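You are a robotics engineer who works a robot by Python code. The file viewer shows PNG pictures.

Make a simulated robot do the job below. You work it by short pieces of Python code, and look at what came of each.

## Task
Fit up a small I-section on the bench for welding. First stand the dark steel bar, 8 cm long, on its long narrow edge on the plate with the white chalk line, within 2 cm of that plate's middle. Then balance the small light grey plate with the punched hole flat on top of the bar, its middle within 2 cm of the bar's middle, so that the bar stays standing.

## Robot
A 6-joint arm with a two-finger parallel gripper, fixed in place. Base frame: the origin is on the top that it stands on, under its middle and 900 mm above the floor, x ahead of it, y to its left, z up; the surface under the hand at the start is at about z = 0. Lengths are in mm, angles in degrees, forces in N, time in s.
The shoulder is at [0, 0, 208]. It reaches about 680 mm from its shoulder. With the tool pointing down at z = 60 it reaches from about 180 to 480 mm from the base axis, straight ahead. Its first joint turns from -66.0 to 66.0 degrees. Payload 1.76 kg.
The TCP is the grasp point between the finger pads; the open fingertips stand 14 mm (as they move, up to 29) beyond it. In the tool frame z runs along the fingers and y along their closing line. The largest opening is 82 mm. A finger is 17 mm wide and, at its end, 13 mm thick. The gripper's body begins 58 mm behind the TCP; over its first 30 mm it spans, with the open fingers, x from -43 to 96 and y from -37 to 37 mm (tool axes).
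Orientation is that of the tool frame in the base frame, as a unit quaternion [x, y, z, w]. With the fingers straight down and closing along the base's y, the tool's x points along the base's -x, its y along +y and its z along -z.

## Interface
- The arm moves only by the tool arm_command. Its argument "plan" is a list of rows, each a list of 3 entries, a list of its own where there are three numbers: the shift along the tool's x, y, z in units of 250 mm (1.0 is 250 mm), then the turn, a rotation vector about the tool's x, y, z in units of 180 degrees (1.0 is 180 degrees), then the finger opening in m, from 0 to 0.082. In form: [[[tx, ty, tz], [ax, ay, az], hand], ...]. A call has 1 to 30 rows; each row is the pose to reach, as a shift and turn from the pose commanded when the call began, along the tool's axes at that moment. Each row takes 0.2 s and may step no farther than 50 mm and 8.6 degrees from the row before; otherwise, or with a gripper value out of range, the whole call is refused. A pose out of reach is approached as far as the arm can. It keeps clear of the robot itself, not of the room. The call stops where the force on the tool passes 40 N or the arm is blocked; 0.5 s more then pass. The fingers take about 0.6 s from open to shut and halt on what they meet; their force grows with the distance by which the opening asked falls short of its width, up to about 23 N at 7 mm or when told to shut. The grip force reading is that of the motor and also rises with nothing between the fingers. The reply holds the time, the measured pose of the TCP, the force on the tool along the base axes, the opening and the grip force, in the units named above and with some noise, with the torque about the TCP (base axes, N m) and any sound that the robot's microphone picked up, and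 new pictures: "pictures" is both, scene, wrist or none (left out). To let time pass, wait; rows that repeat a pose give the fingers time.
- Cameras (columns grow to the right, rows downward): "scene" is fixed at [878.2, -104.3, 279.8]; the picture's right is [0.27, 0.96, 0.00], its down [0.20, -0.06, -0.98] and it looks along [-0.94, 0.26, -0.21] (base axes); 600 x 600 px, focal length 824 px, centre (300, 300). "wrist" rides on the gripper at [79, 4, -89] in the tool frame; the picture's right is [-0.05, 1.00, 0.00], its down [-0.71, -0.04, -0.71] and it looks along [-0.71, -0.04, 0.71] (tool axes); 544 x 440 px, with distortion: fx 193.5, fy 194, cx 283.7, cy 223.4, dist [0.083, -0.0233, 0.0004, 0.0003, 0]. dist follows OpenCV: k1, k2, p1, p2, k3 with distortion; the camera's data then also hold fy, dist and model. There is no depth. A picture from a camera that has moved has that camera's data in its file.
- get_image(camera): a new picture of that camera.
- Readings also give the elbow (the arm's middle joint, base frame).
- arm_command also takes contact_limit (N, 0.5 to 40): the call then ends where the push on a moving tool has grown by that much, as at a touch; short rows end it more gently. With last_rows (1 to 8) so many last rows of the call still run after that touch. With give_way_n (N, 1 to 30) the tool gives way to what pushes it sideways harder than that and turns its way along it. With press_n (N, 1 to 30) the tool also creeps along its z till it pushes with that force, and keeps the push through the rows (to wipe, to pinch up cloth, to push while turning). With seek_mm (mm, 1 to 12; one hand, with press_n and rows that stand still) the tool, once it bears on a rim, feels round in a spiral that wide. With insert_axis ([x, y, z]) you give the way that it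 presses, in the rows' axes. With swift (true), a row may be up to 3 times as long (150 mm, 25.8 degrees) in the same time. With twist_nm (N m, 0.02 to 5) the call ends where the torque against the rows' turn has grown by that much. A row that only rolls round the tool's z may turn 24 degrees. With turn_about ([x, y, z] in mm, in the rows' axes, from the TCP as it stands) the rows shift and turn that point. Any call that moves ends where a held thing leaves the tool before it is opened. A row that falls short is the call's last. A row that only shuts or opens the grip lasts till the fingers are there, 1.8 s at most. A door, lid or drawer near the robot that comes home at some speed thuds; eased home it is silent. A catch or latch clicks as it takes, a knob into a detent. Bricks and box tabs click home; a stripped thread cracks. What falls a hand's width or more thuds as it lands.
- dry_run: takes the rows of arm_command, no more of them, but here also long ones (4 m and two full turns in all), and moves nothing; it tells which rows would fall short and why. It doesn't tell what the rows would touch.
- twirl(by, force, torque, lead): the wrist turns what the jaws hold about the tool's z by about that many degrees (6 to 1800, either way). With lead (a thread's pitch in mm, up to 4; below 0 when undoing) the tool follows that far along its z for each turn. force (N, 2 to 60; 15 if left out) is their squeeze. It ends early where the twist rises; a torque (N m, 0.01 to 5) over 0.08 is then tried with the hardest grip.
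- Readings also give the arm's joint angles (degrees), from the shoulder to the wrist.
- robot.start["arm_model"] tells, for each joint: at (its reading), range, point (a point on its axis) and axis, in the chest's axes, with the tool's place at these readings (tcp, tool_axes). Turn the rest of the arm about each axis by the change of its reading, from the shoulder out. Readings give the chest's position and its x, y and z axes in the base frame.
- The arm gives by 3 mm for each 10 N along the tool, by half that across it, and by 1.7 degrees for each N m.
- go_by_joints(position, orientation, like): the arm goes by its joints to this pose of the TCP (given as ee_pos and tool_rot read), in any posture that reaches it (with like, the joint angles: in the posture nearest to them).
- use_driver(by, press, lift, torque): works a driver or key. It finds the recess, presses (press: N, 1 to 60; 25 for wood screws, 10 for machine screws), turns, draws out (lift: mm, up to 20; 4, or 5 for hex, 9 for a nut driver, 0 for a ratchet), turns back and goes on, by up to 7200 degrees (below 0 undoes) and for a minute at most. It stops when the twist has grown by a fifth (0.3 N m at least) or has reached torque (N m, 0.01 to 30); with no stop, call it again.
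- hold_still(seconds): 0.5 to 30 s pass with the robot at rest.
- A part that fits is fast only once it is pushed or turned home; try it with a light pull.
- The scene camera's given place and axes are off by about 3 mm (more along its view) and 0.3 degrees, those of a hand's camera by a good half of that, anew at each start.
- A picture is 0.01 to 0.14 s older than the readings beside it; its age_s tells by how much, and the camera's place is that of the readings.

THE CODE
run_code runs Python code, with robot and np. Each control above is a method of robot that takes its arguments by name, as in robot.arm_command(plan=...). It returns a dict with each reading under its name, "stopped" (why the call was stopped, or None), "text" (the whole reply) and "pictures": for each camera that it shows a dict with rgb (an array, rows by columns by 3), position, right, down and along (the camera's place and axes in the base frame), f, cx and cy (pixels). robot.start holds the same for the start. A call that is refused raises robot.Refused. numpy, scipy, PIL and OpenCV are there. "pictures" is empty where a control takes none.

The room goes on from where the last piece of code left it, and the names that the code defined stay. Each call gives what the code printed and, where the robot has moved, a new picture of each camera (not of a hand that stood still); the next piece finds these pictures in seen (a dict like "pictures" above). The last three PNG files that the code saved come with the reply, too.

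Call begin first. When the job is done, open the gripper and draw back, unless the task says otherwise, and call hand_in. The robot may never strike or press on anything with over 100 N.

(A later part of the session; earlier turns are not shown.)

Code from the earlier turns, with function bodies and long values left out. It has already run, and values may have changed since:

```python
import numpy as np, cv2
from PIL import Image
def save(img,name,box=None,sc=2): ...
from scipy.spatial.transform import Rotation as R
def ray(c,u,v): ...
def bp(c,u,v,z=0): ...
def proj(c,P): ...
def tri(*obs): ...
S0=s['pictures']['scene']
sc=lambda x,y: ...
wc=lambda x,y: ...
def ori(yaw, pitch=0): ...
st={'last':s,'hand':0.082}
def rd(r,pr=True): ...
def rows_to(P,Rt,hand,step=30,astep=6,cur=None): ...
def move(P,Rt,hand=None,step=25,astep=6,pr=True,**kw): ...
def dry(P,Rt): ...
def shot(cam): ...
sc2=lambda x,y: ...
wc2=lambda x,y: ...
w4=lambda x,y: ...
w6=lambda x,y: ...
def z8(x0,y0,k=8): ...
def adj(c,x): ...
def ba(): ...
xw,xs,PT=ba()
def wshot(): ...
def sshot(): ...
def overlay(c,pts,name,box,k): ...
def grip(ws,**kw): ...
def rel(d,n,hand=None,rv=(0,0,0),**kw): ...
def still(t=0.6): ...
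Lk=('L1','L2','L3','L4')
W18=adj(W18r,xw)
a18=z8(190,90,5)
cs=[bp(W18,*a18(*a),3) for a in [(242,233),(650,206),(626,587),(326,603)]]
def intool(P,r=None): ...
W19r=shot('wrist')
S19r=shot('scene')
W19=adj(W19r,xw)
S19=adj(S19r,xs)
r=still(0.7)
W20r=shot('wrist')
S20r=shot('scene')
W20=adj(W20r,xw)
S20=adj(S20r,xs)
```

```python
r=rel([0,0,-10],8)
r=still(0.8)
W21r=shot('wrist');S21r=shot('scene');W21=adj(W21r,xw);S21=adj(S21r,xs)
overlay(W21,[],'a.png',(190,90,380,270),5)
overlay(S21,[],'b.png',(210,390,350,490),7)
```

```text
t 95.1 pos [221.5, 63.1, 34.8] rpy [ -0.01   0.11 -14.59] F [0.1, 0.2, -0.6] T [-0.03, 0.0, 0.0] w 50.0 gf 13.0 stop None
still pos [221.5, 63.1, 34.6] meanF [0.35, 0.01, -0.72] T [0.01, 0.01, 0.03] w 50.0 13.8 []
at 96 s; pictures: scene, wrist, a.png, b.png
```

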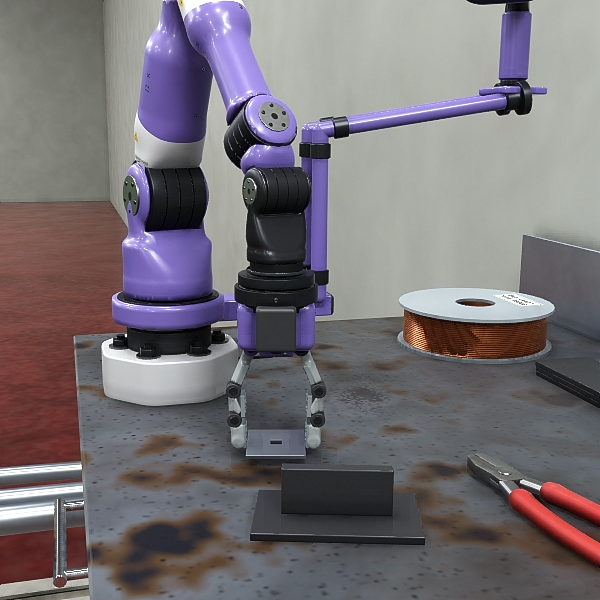

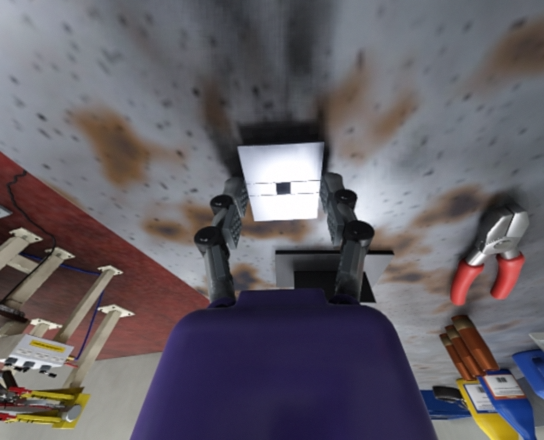

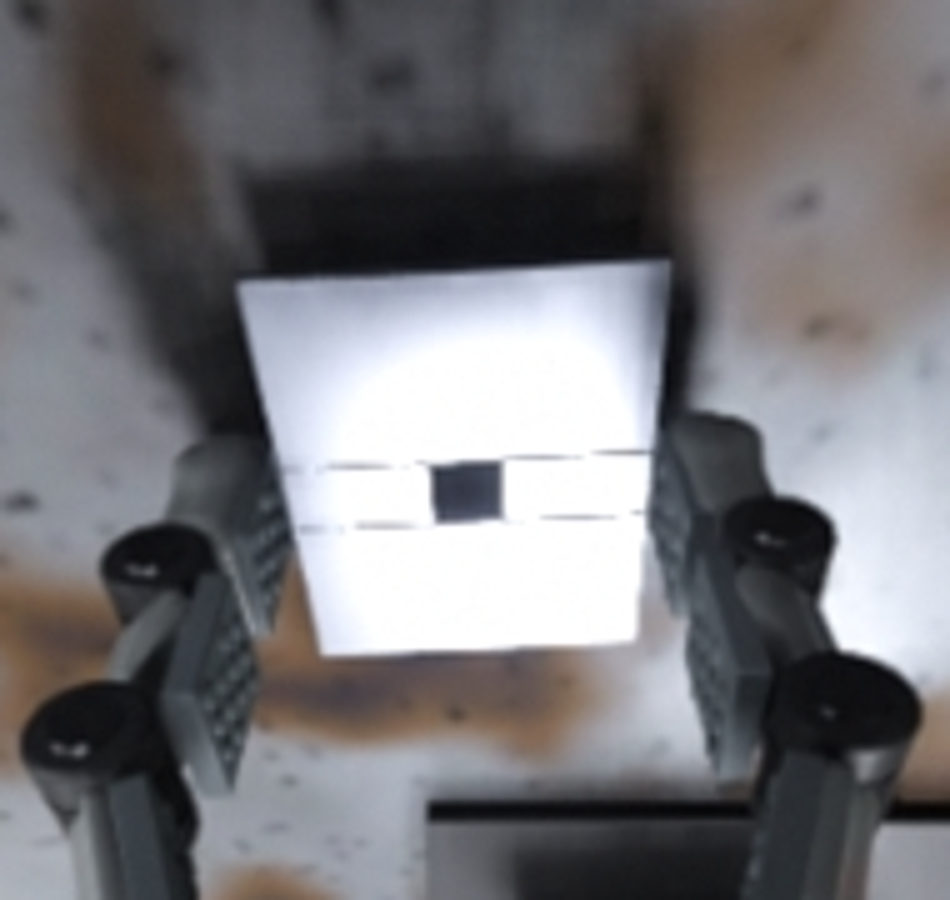

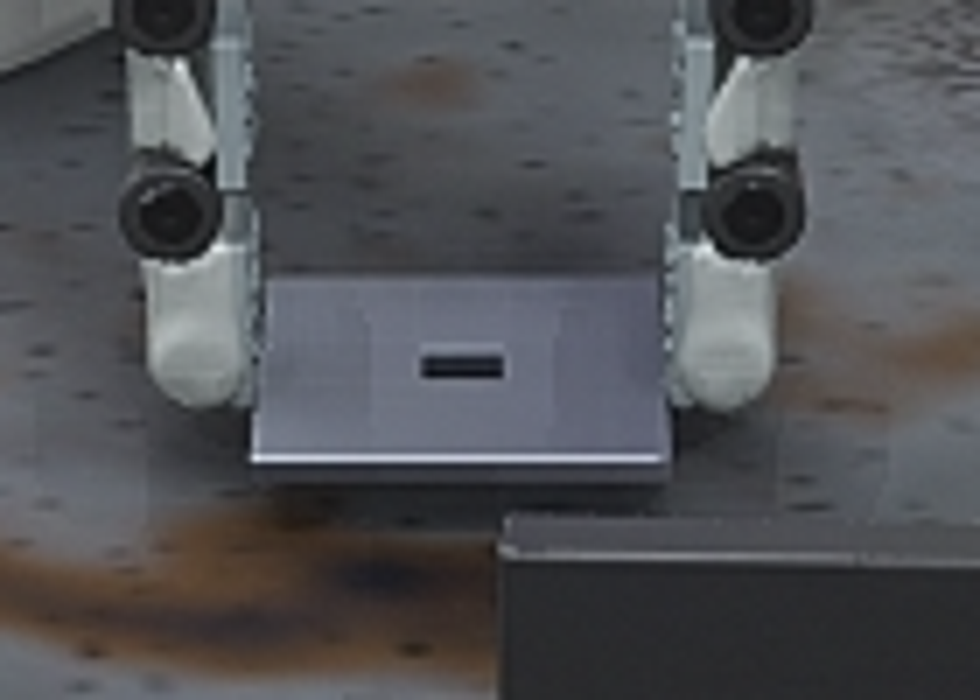

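```python
r=move([222,63,105],ori(-14.7),step=10)
r=move([300,68,105],ori(72.3),step=10,astep=4)
r=move([351.5,75,100],ori(72.3),step=8)
r=move([351.5,75,82],ori(72.3),step=4)
r=still(0.8)
W22r=shot('wrist');S22r=shot('scene');W22=adj(W22r,xw);S22=adj(S22r,xs)
overlay(W22,[],'a.png',(190,50,380,270),5)
overlay(S22,[],'b.png',(240,380,440,550),5)
```

```text
t 98.0 pos [221.5, 62.3, 105.6] rpy [ -0.07  -0.36 -14.48] F [-0.1, -0.3, -1.3] T [-0.02, 0.01, -0.01] w 50.0 gf 14.1 stop None
t 102.8 pos [301.6, 67.3, 103.6] rpy [ 0.35 -0.11 71.93] F [0.2, -0.8, -0.3] T [0.01, 0.03, 0.04] w 50.0 gf 13.3 stop None
t 104.5 pos [350.6, 76.2, 101.8] rpy [ 0.    0.   72.43] F [0.7, 0.3, -0.6] T [-0.02, 0.0, -0.01] w 50.0 gf 14.1 stop None
t 105.9 pos [351.6, 75.7, 81.5] rpy [ 0.    0.   72.43] F [0.0, -0.1, -0.1] T [0.02, 0.02, -0.04] w 50.0 gf 13.5 stop None
still pos [351.6, 75.8, 81.9] meanF [0.2, 0.14, -0.6] T [0.01, -0.02, -0.02] w 50.0 13.6 []
at 107 s; pictures: scene, wrist, a.png, b.png
```

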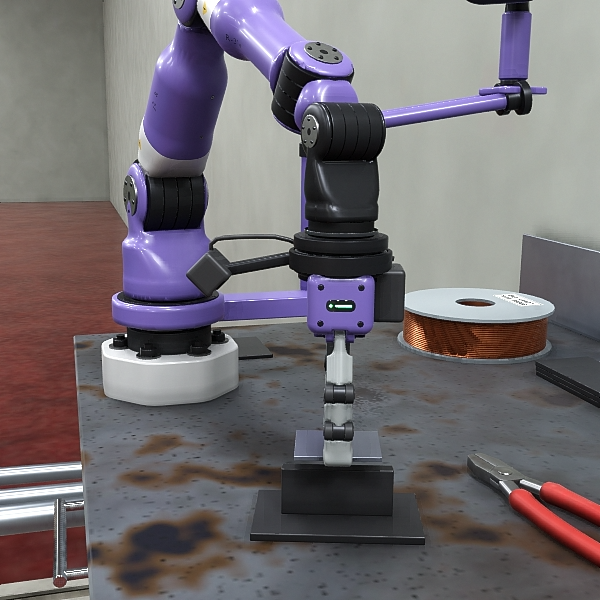

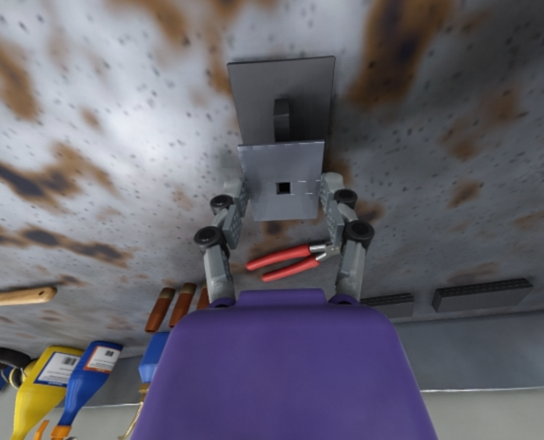

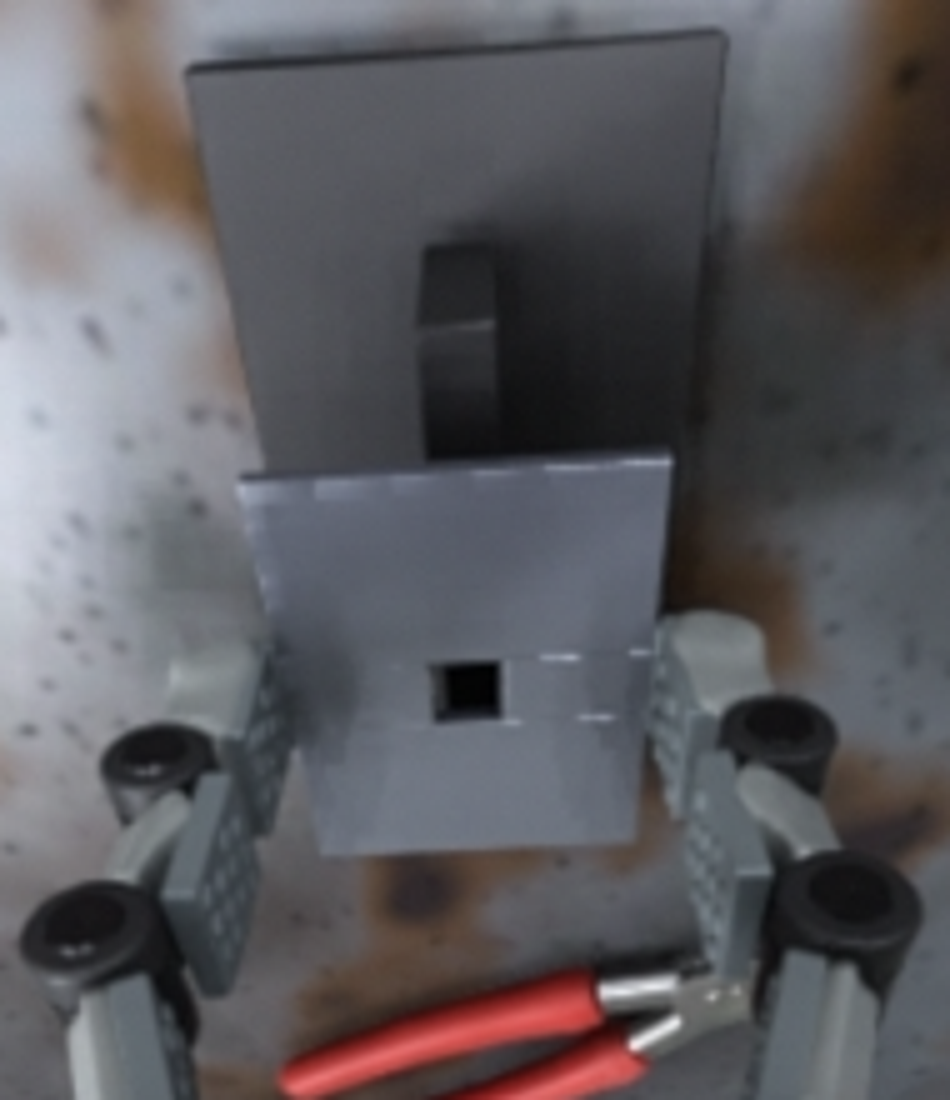

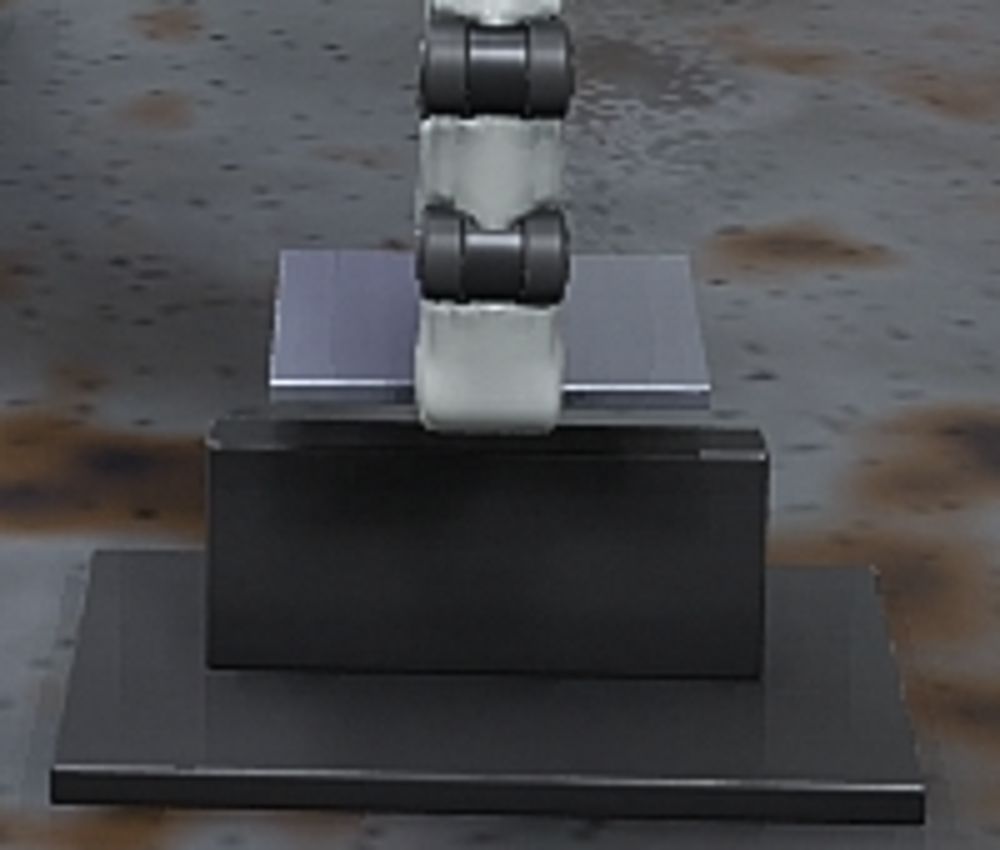

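```python
a22=z8(190,50,5)
zt=r['ee_pos'][2]-21.7
pc=[bp(W22,*a22(*a),zt) for a in [(238,483),(672,460),(636,841),(322,856)]]
print('plate corners tool',np.array([intool(p) for p in pc]),'centre',intool(np.mean(pc,0)))
bc=[bp(W22,*a22(*a),40.5) for a in [(418,328),(495,323),(426,460),(500,456)]]
print('bar top tool',np.array([intool(p) for p in bc]))
r=rel([0,0,12.5],6,contact_limit=2.5)
r=still(0.8)
W23r=shot('wrist');S23r=shot('scene');W23=adj(W23r,xw);S23=adj(S23r,xs)
overlay(W23,[],'a.png',(225,90,340,230),8)
overlay(S23,[],'b.png',(240,380,440,550),5)
```

```text
plate corners tool [[ 30.72 -25.17  21.7 ]
 [ 30.56  24.5   21.7 ]
 [-29.37  24.73  21.7 ]
 [-29.76 -25.65  21.7 ]] centre [ 0.54 -0.4  21.7 ]
bar top tool [[39.52 -4.18 41.4 ]
 [39.54  5.16 41.4 ]
 [23.94 -4.6  41.4 ]
 [23.91  5.29 41.4 ]]
t 108.4 pos [351.3, 74.8, 69.3] rpy [ 0.    0.   72.43] F [-0.1, 0.1, -1.1] T [0.0, 0.03, -0.01] w 50.0 gf 13.7 stop None
still pos [351.4, 74.6, 69.3] meanF [0.05, 0.05, -0.52] T [-0.01, 0.0, 0.0] w 50.0 13.7 []
at 109 s; pictures: scene, wrist, a.png, b.png
```

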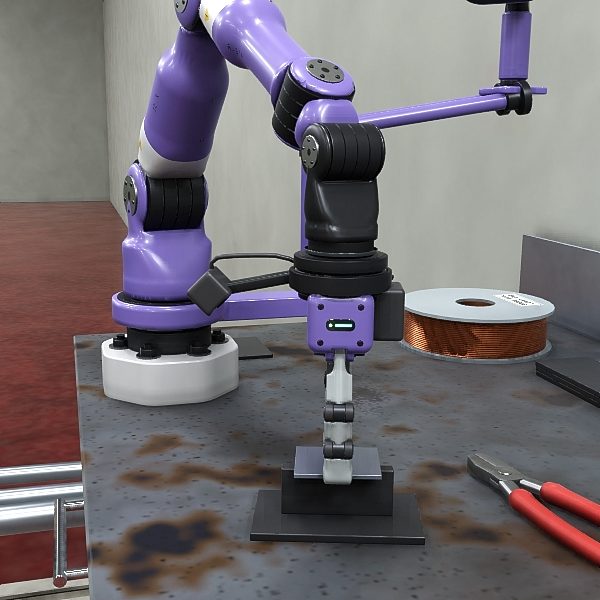

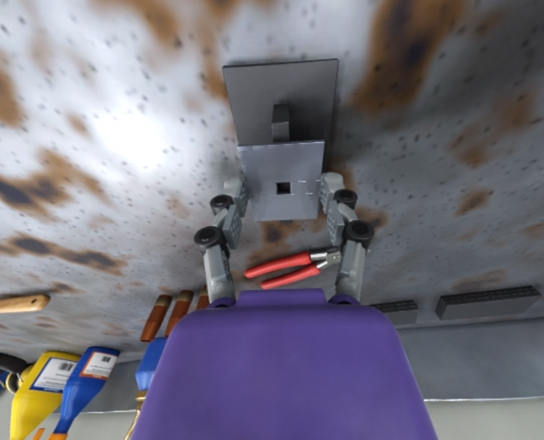

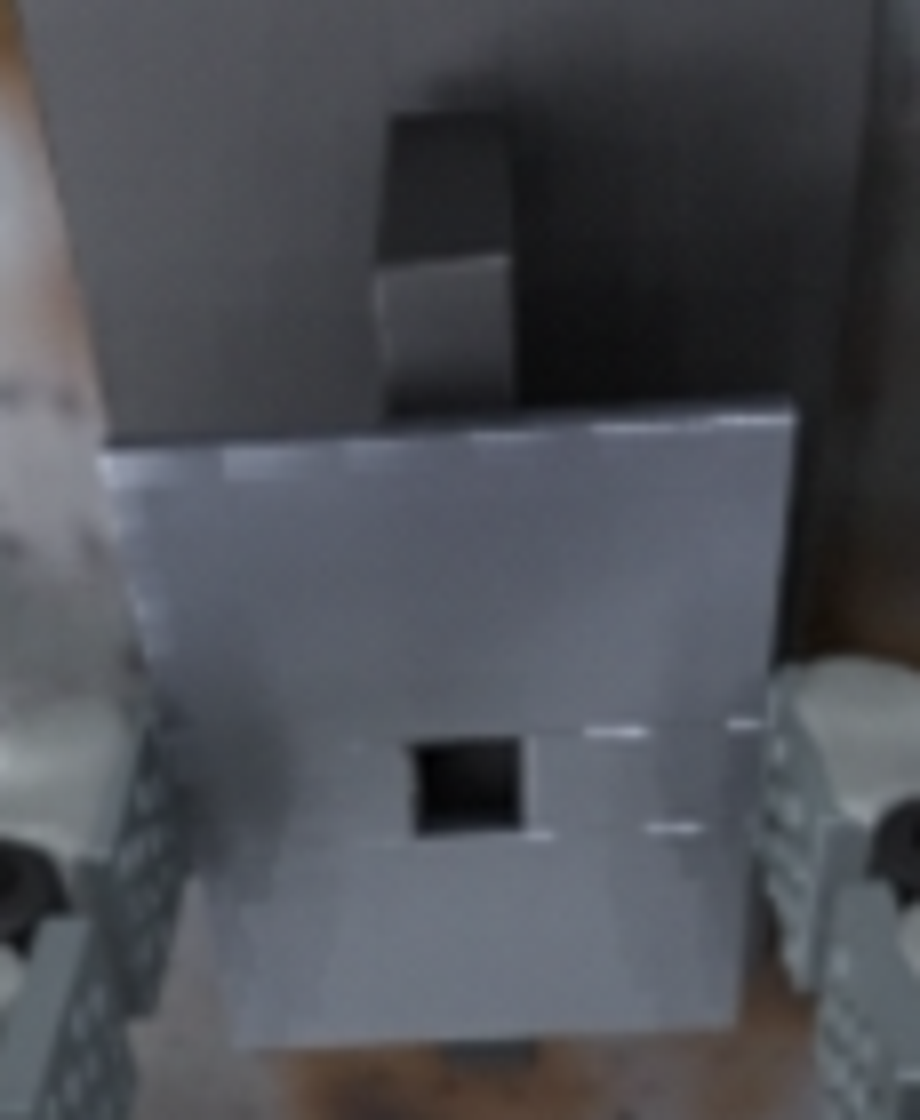

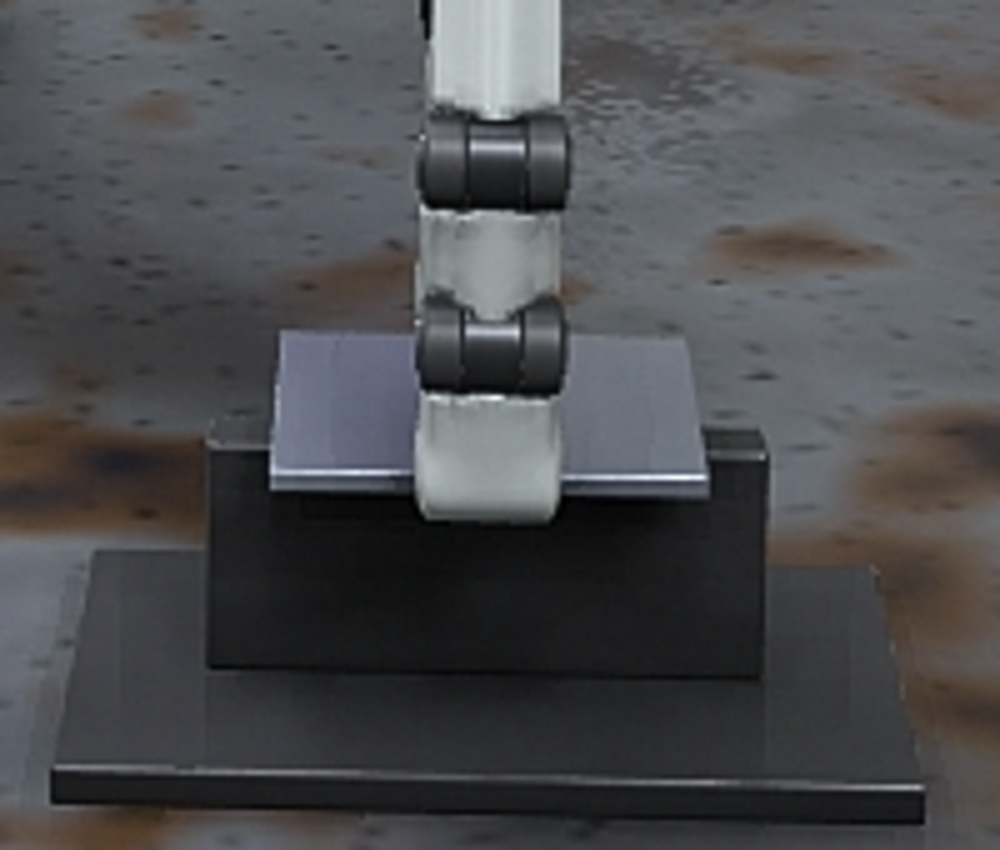

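```python
r=rel([0,0,6.5],20,contact_limit=2.0)
r=still(0.8)
W24r=shot('wrist');S24r=shot('scene');W24=adj(W24r,xw);S24=adj(S24r,xs)
overlay(W24,[],'a.png',(225,90,340,230),8)
overlay(S24,[],'b.png',(240,380,440,550),5)
```

```text
t 111.9 pos [351.4, 75.4, 65.4] rpy [-0.09  0.07 72.43] F [0.8, -0.5, 0.5] T [-0.01, 0.02, 0.01] w 50.0 gf 13.8 stop stopped in row 11: the force on the tool changed by as much as was asked; the commanded pose now lies on the row's line, as far along as the tool got
still pos [351.5, 75.4, 65.4] meanF [-0.16, -0.1, 0.12] T [-0.02, 0.03, -0.03] w 50.0 13.7 []
at 113 s; pictures: scene, wrist, a.png, b.png
```

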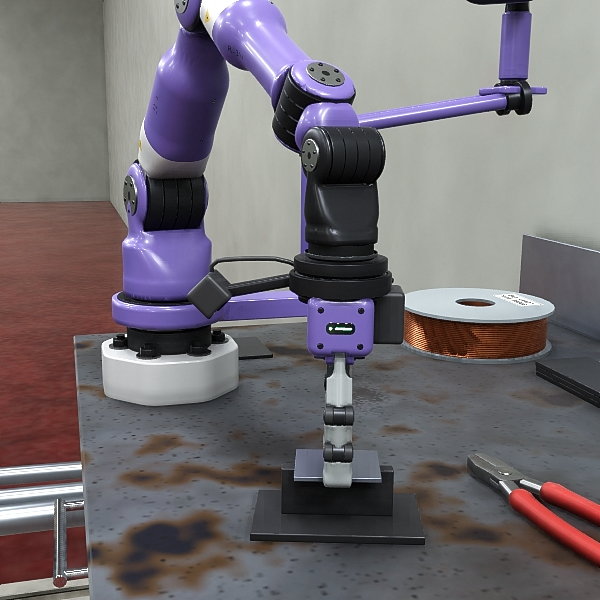

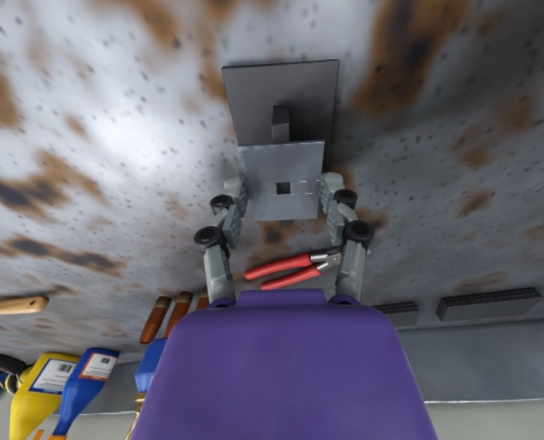

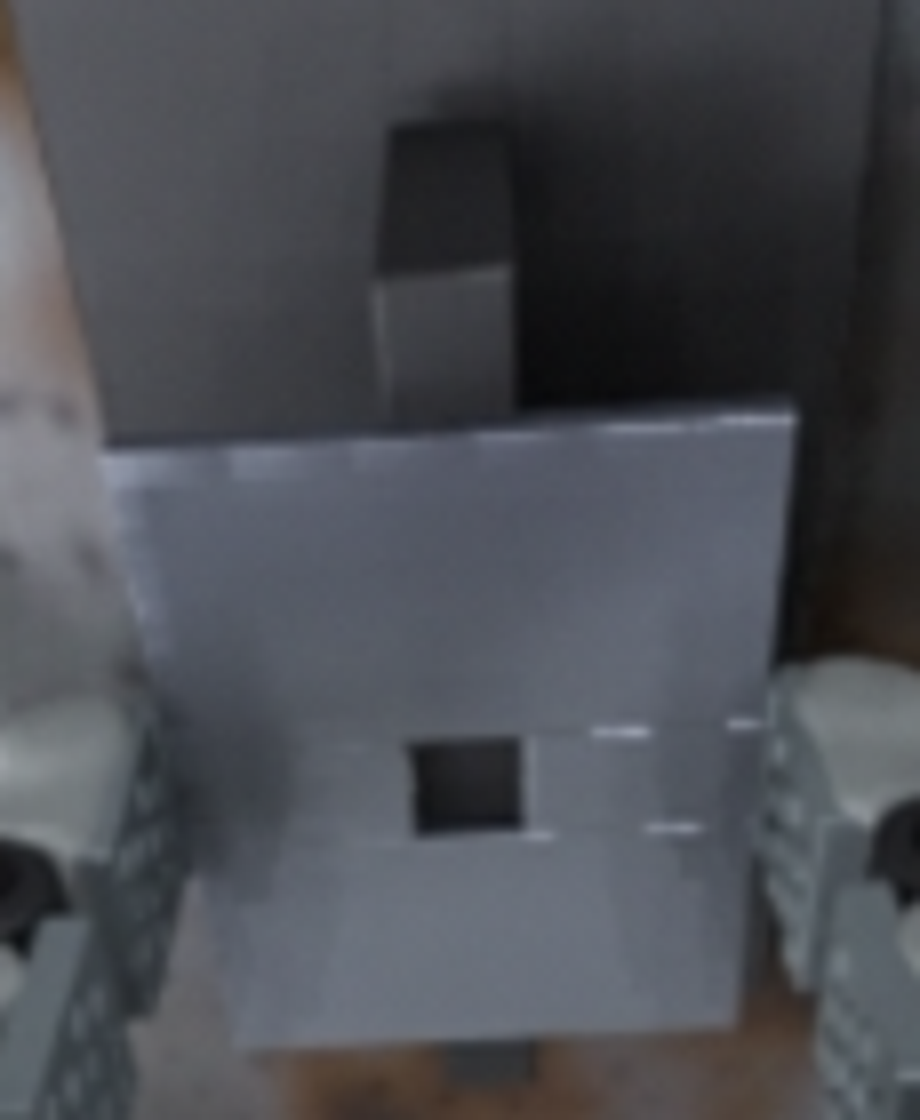

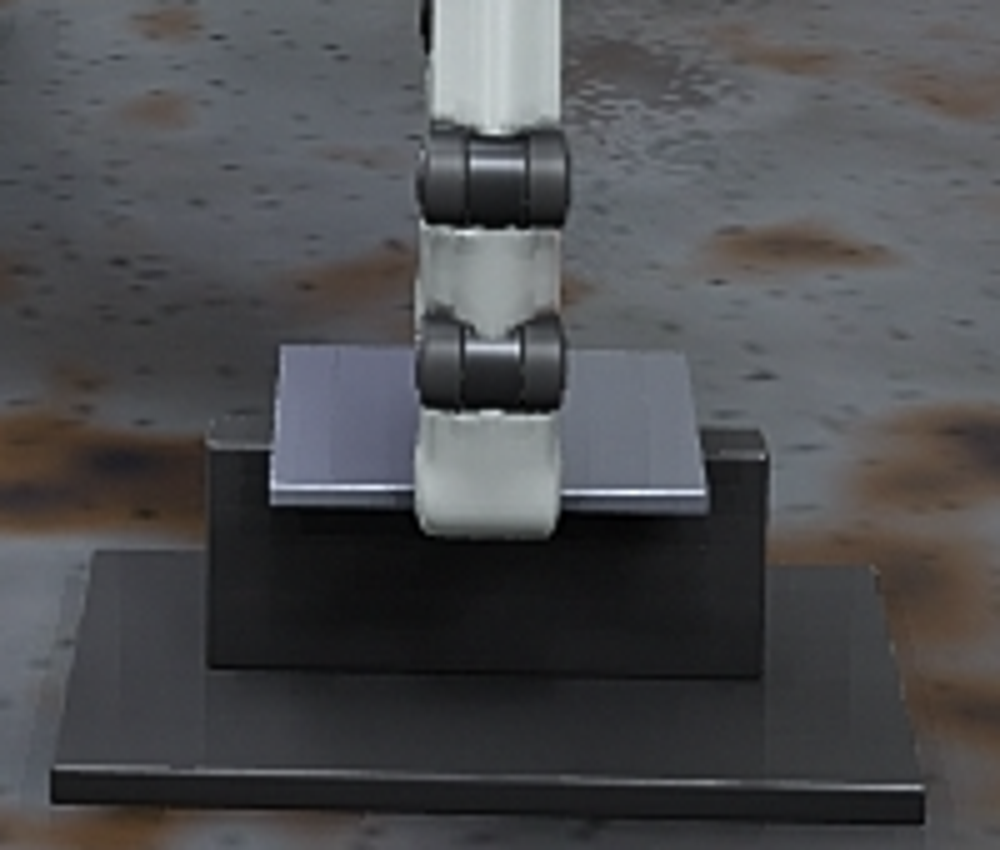

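```python
r=grip([0.049,0.049,0.053,0.053,0.057,0.061,0.066,0.072,0.072])
r=still(1.0)
W25r=shot('wrist');S25r=shot('scene');W25=adj(W25r,xw);S25=adj(S25r,xs)
overlay(W25,[],'a.png',(205,90,360,230),6)
overlay(S25,[],'b.png',(240,380,440,550),5)
```

```text
t 115.4 pos [351.5, 75.5, 65.4] rpy [ 0.07  0.09 72.43] F [-0.1, 0.1, 0.0] T [0.02, 0.01, 0.0] w 72.0 gf 0.1 stop None
still pos [351.4, 75.4, 65.4] meanF [-0.15, -0.08, -0.03] T [0.0, -0.02, -0.03] w 72.0 0.2 []
at 116 s; pictures: scene, wrist, a.png, b.png
```

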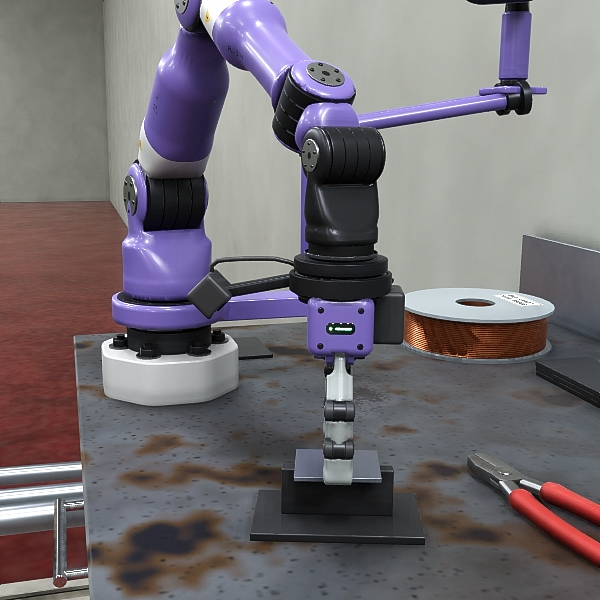

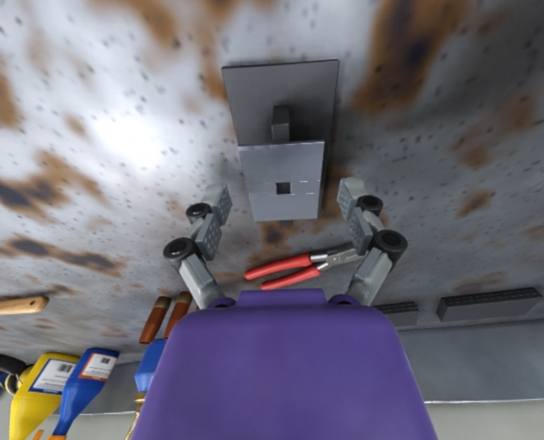

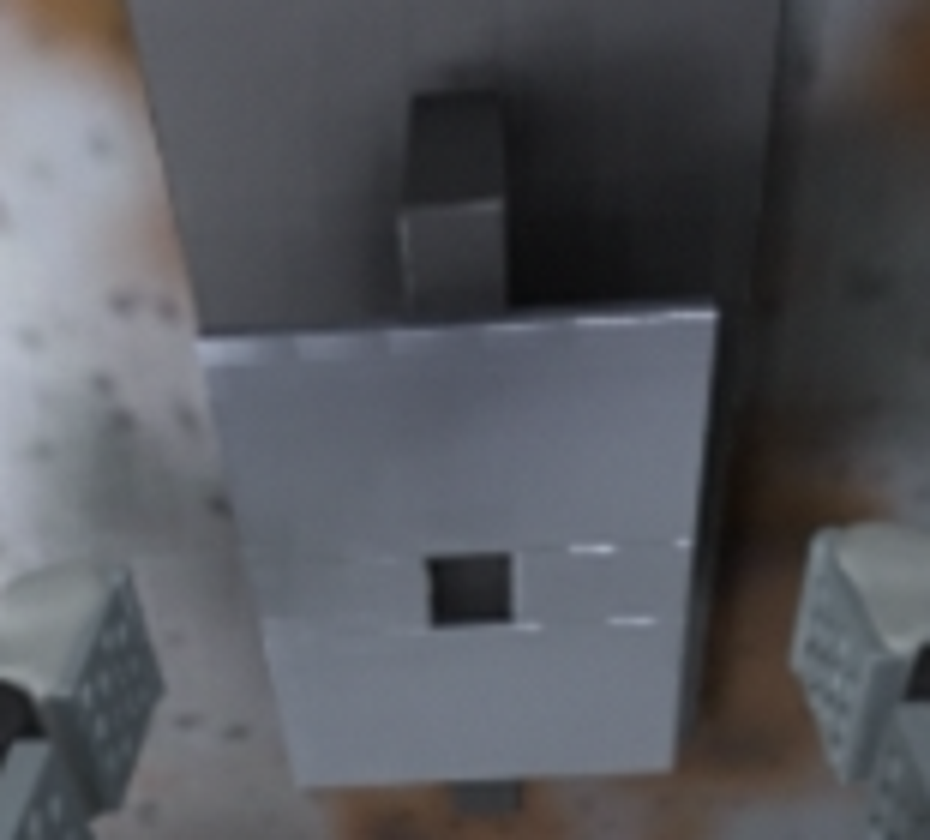

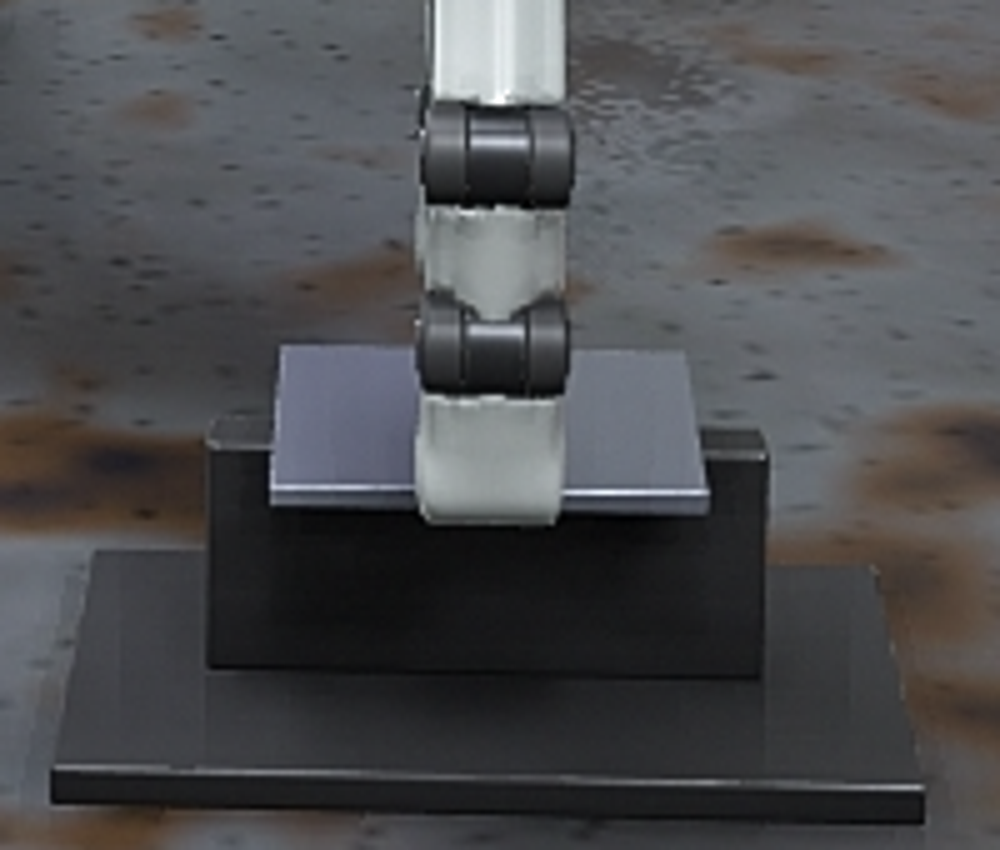

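```python
r=rel([0,0,-60],10,hand=0.082)
W26=wshot()
r=move([270,90,220],ori(40),step=15)
r=still(5)
S27r=shot('scene');S27=adj(S27r,xs)
overlay(S27,[],'a.png',(240,400,440,560),5)
overlay(W26,[],'b.png',(210,30,360,200),6)
d=np.abs(S27r['rgb'].astype(int)-S0['rgb'].astype(int)).max(2).clip(0,85).astype(np.uint8)*3
Image.fromarray(np.hstack([S0['rgb'],S27r['rgb'],np.dstack([d]*3)])).save('c.png')
```

```text
t 118.9 pos [351.8, 77.6, 126.3] rpy [-0.09  0.07 72.43] F [0.2, 0.8, -0.2] T [-0.02, -0.04, 0.01] w 81.8 gf 0.1 stop None
t 121.4 pos [268.4, 88.6, 219.9] rpy [ 0.22 -0.08 39.88] F [0.1, -0.4, -0.2] T [-0.02, 0.0, 0.03] w 81.8 gf 0.1 stop None
still pos [268.4, 88.7, 219.8] meanF [-0.12, 0.05, -0.06] T [0.02, -0.03, 0.01] w 81.8 0.0 []
at 126 s; pictures: scene, wrist, a.png, b.png, c.png
```

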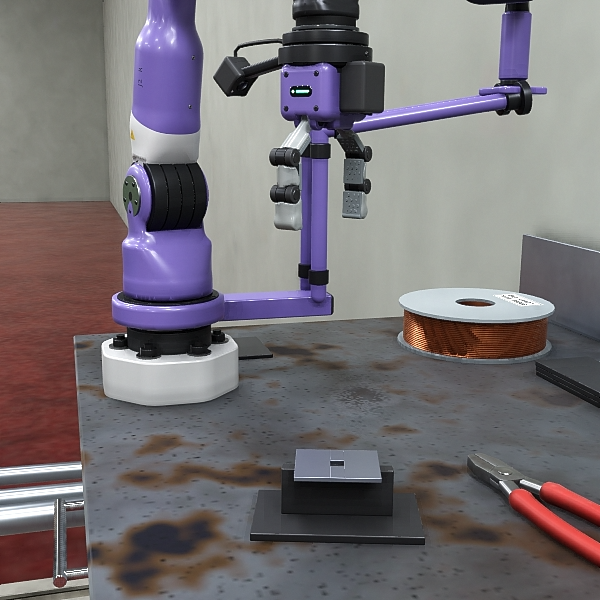

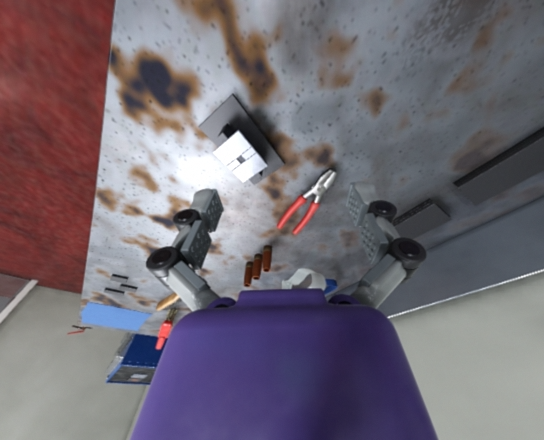

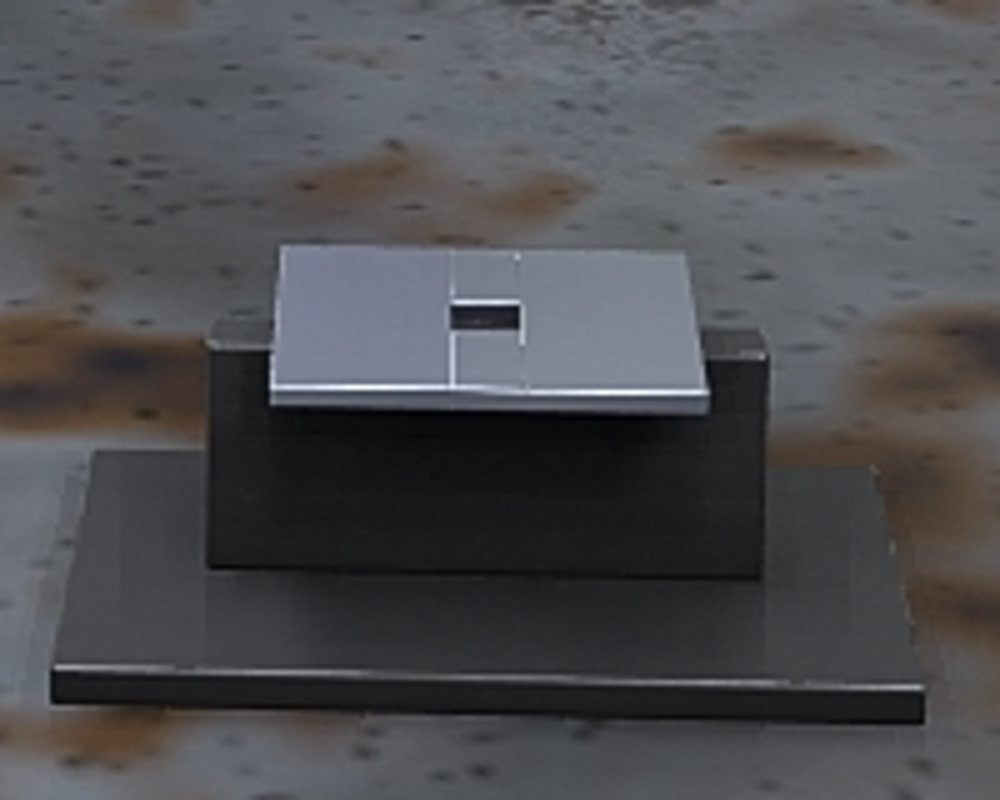

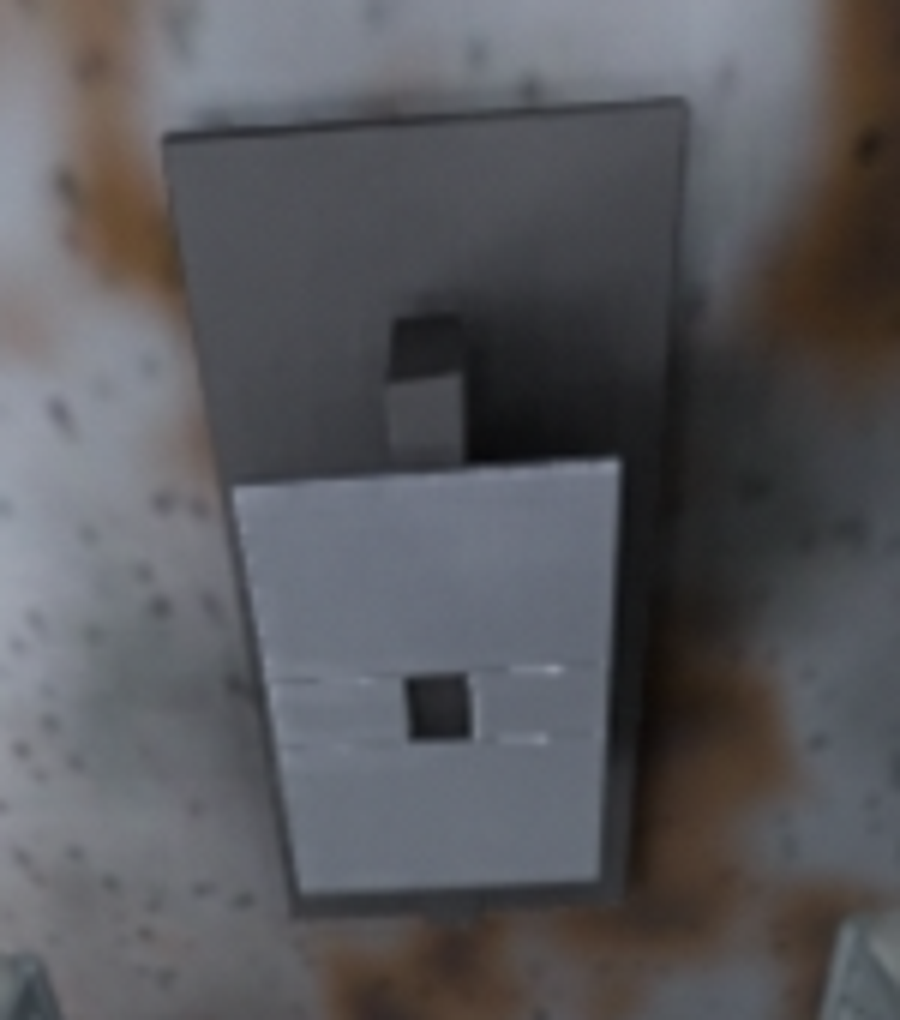

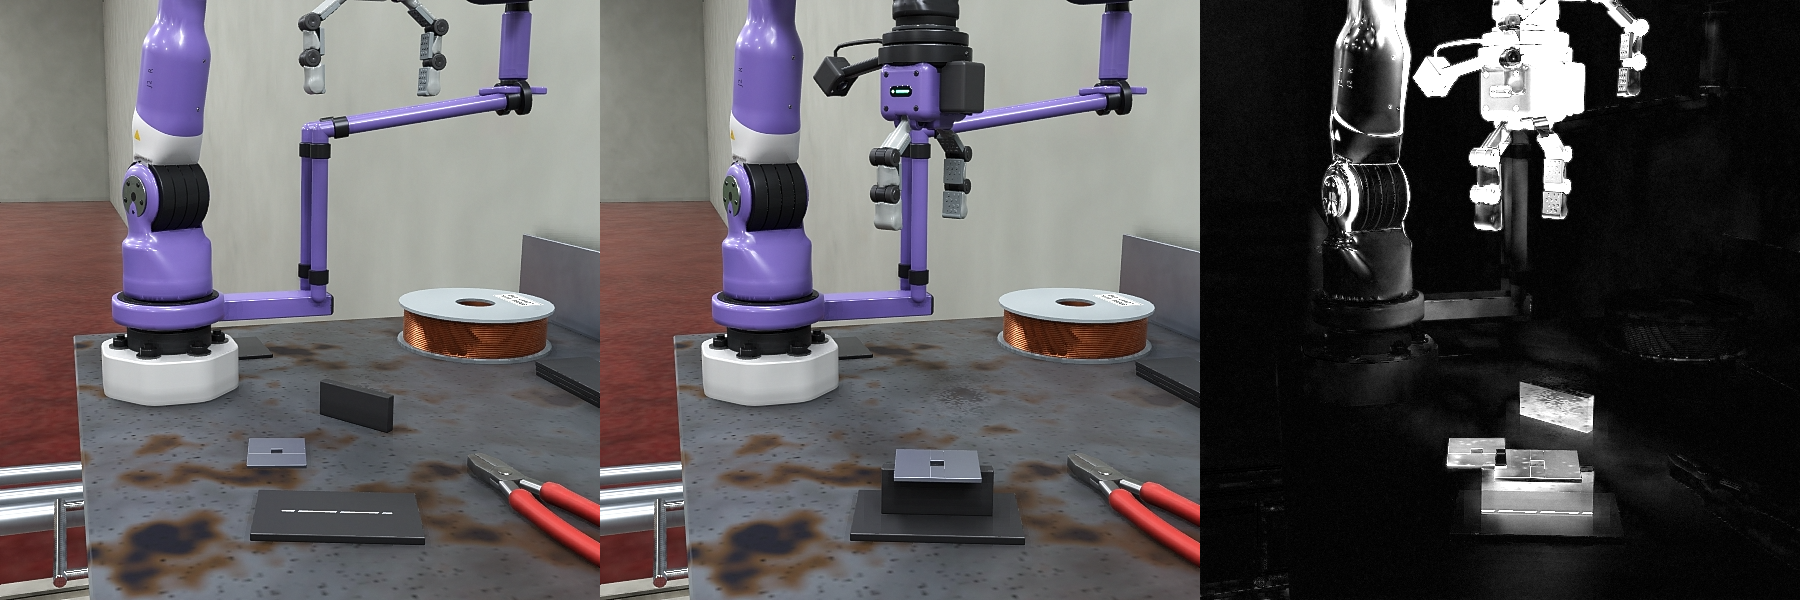

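```python
f=z8(240,400,5); g=z8(210,30,6)
base=np.mean([bp(S27,*f(*a),6) for a in [(92,451),(874,466),(925,687),(52,668)]],0)
b1,b2=bp(S27,*f(208,568),6),bp(S27,*f(761,577),6)
u=(b2-b1)/np.linalg.norm(b2-b1); n=np.array([-u[1],u[0],0])
bar=(b1+b2)/2+n*5
top=np.mean([bp(S27,*f(*a),43.5) for a in [(280,245),(686,251),(709,393),(271,386)]],0)
print('scene: base',base,'bar',bar,'len',np.linalg.norm(b2-b1),'top',top)
print('bar-base',np.linalg.norm((bar-base)[:2]),'top-bar',np.linalg.norm((top-bar)[:2]))
bw=np.mean([bp(W26,*g(*a),6) for a in [(165,143),(686,105),(624,902),(293,917)]],0)
tw=np.mean([bp(W26,*g(*a),43.5) for a in [(233,487),(620,459),(598,882),(301,893)]],0)
e=(bp(W26,*g(388,381),40.5)+bp(W26,*g(464,372),40.5))/2+40*u
print('wrist: base',bw,'bar',e,'top',tw)
```

```text
scene: base [352.56  75.76   6.  ] bar [351.02  76.22   6.  ] len 79.67923943076899 top [351.36  76.08  43.5 ]
bar-base 1.6107455621271485 top-bar 0.3724149203143384
wrist: base [352.6   76.44   6.  ] bar [353.04  75.95  40.5 ] top [353.54  75.91  43.5 ]
at 126 s; pictures: none, as the robot has not moved
```

Request:
hand_in()

```text
Handed in.
```

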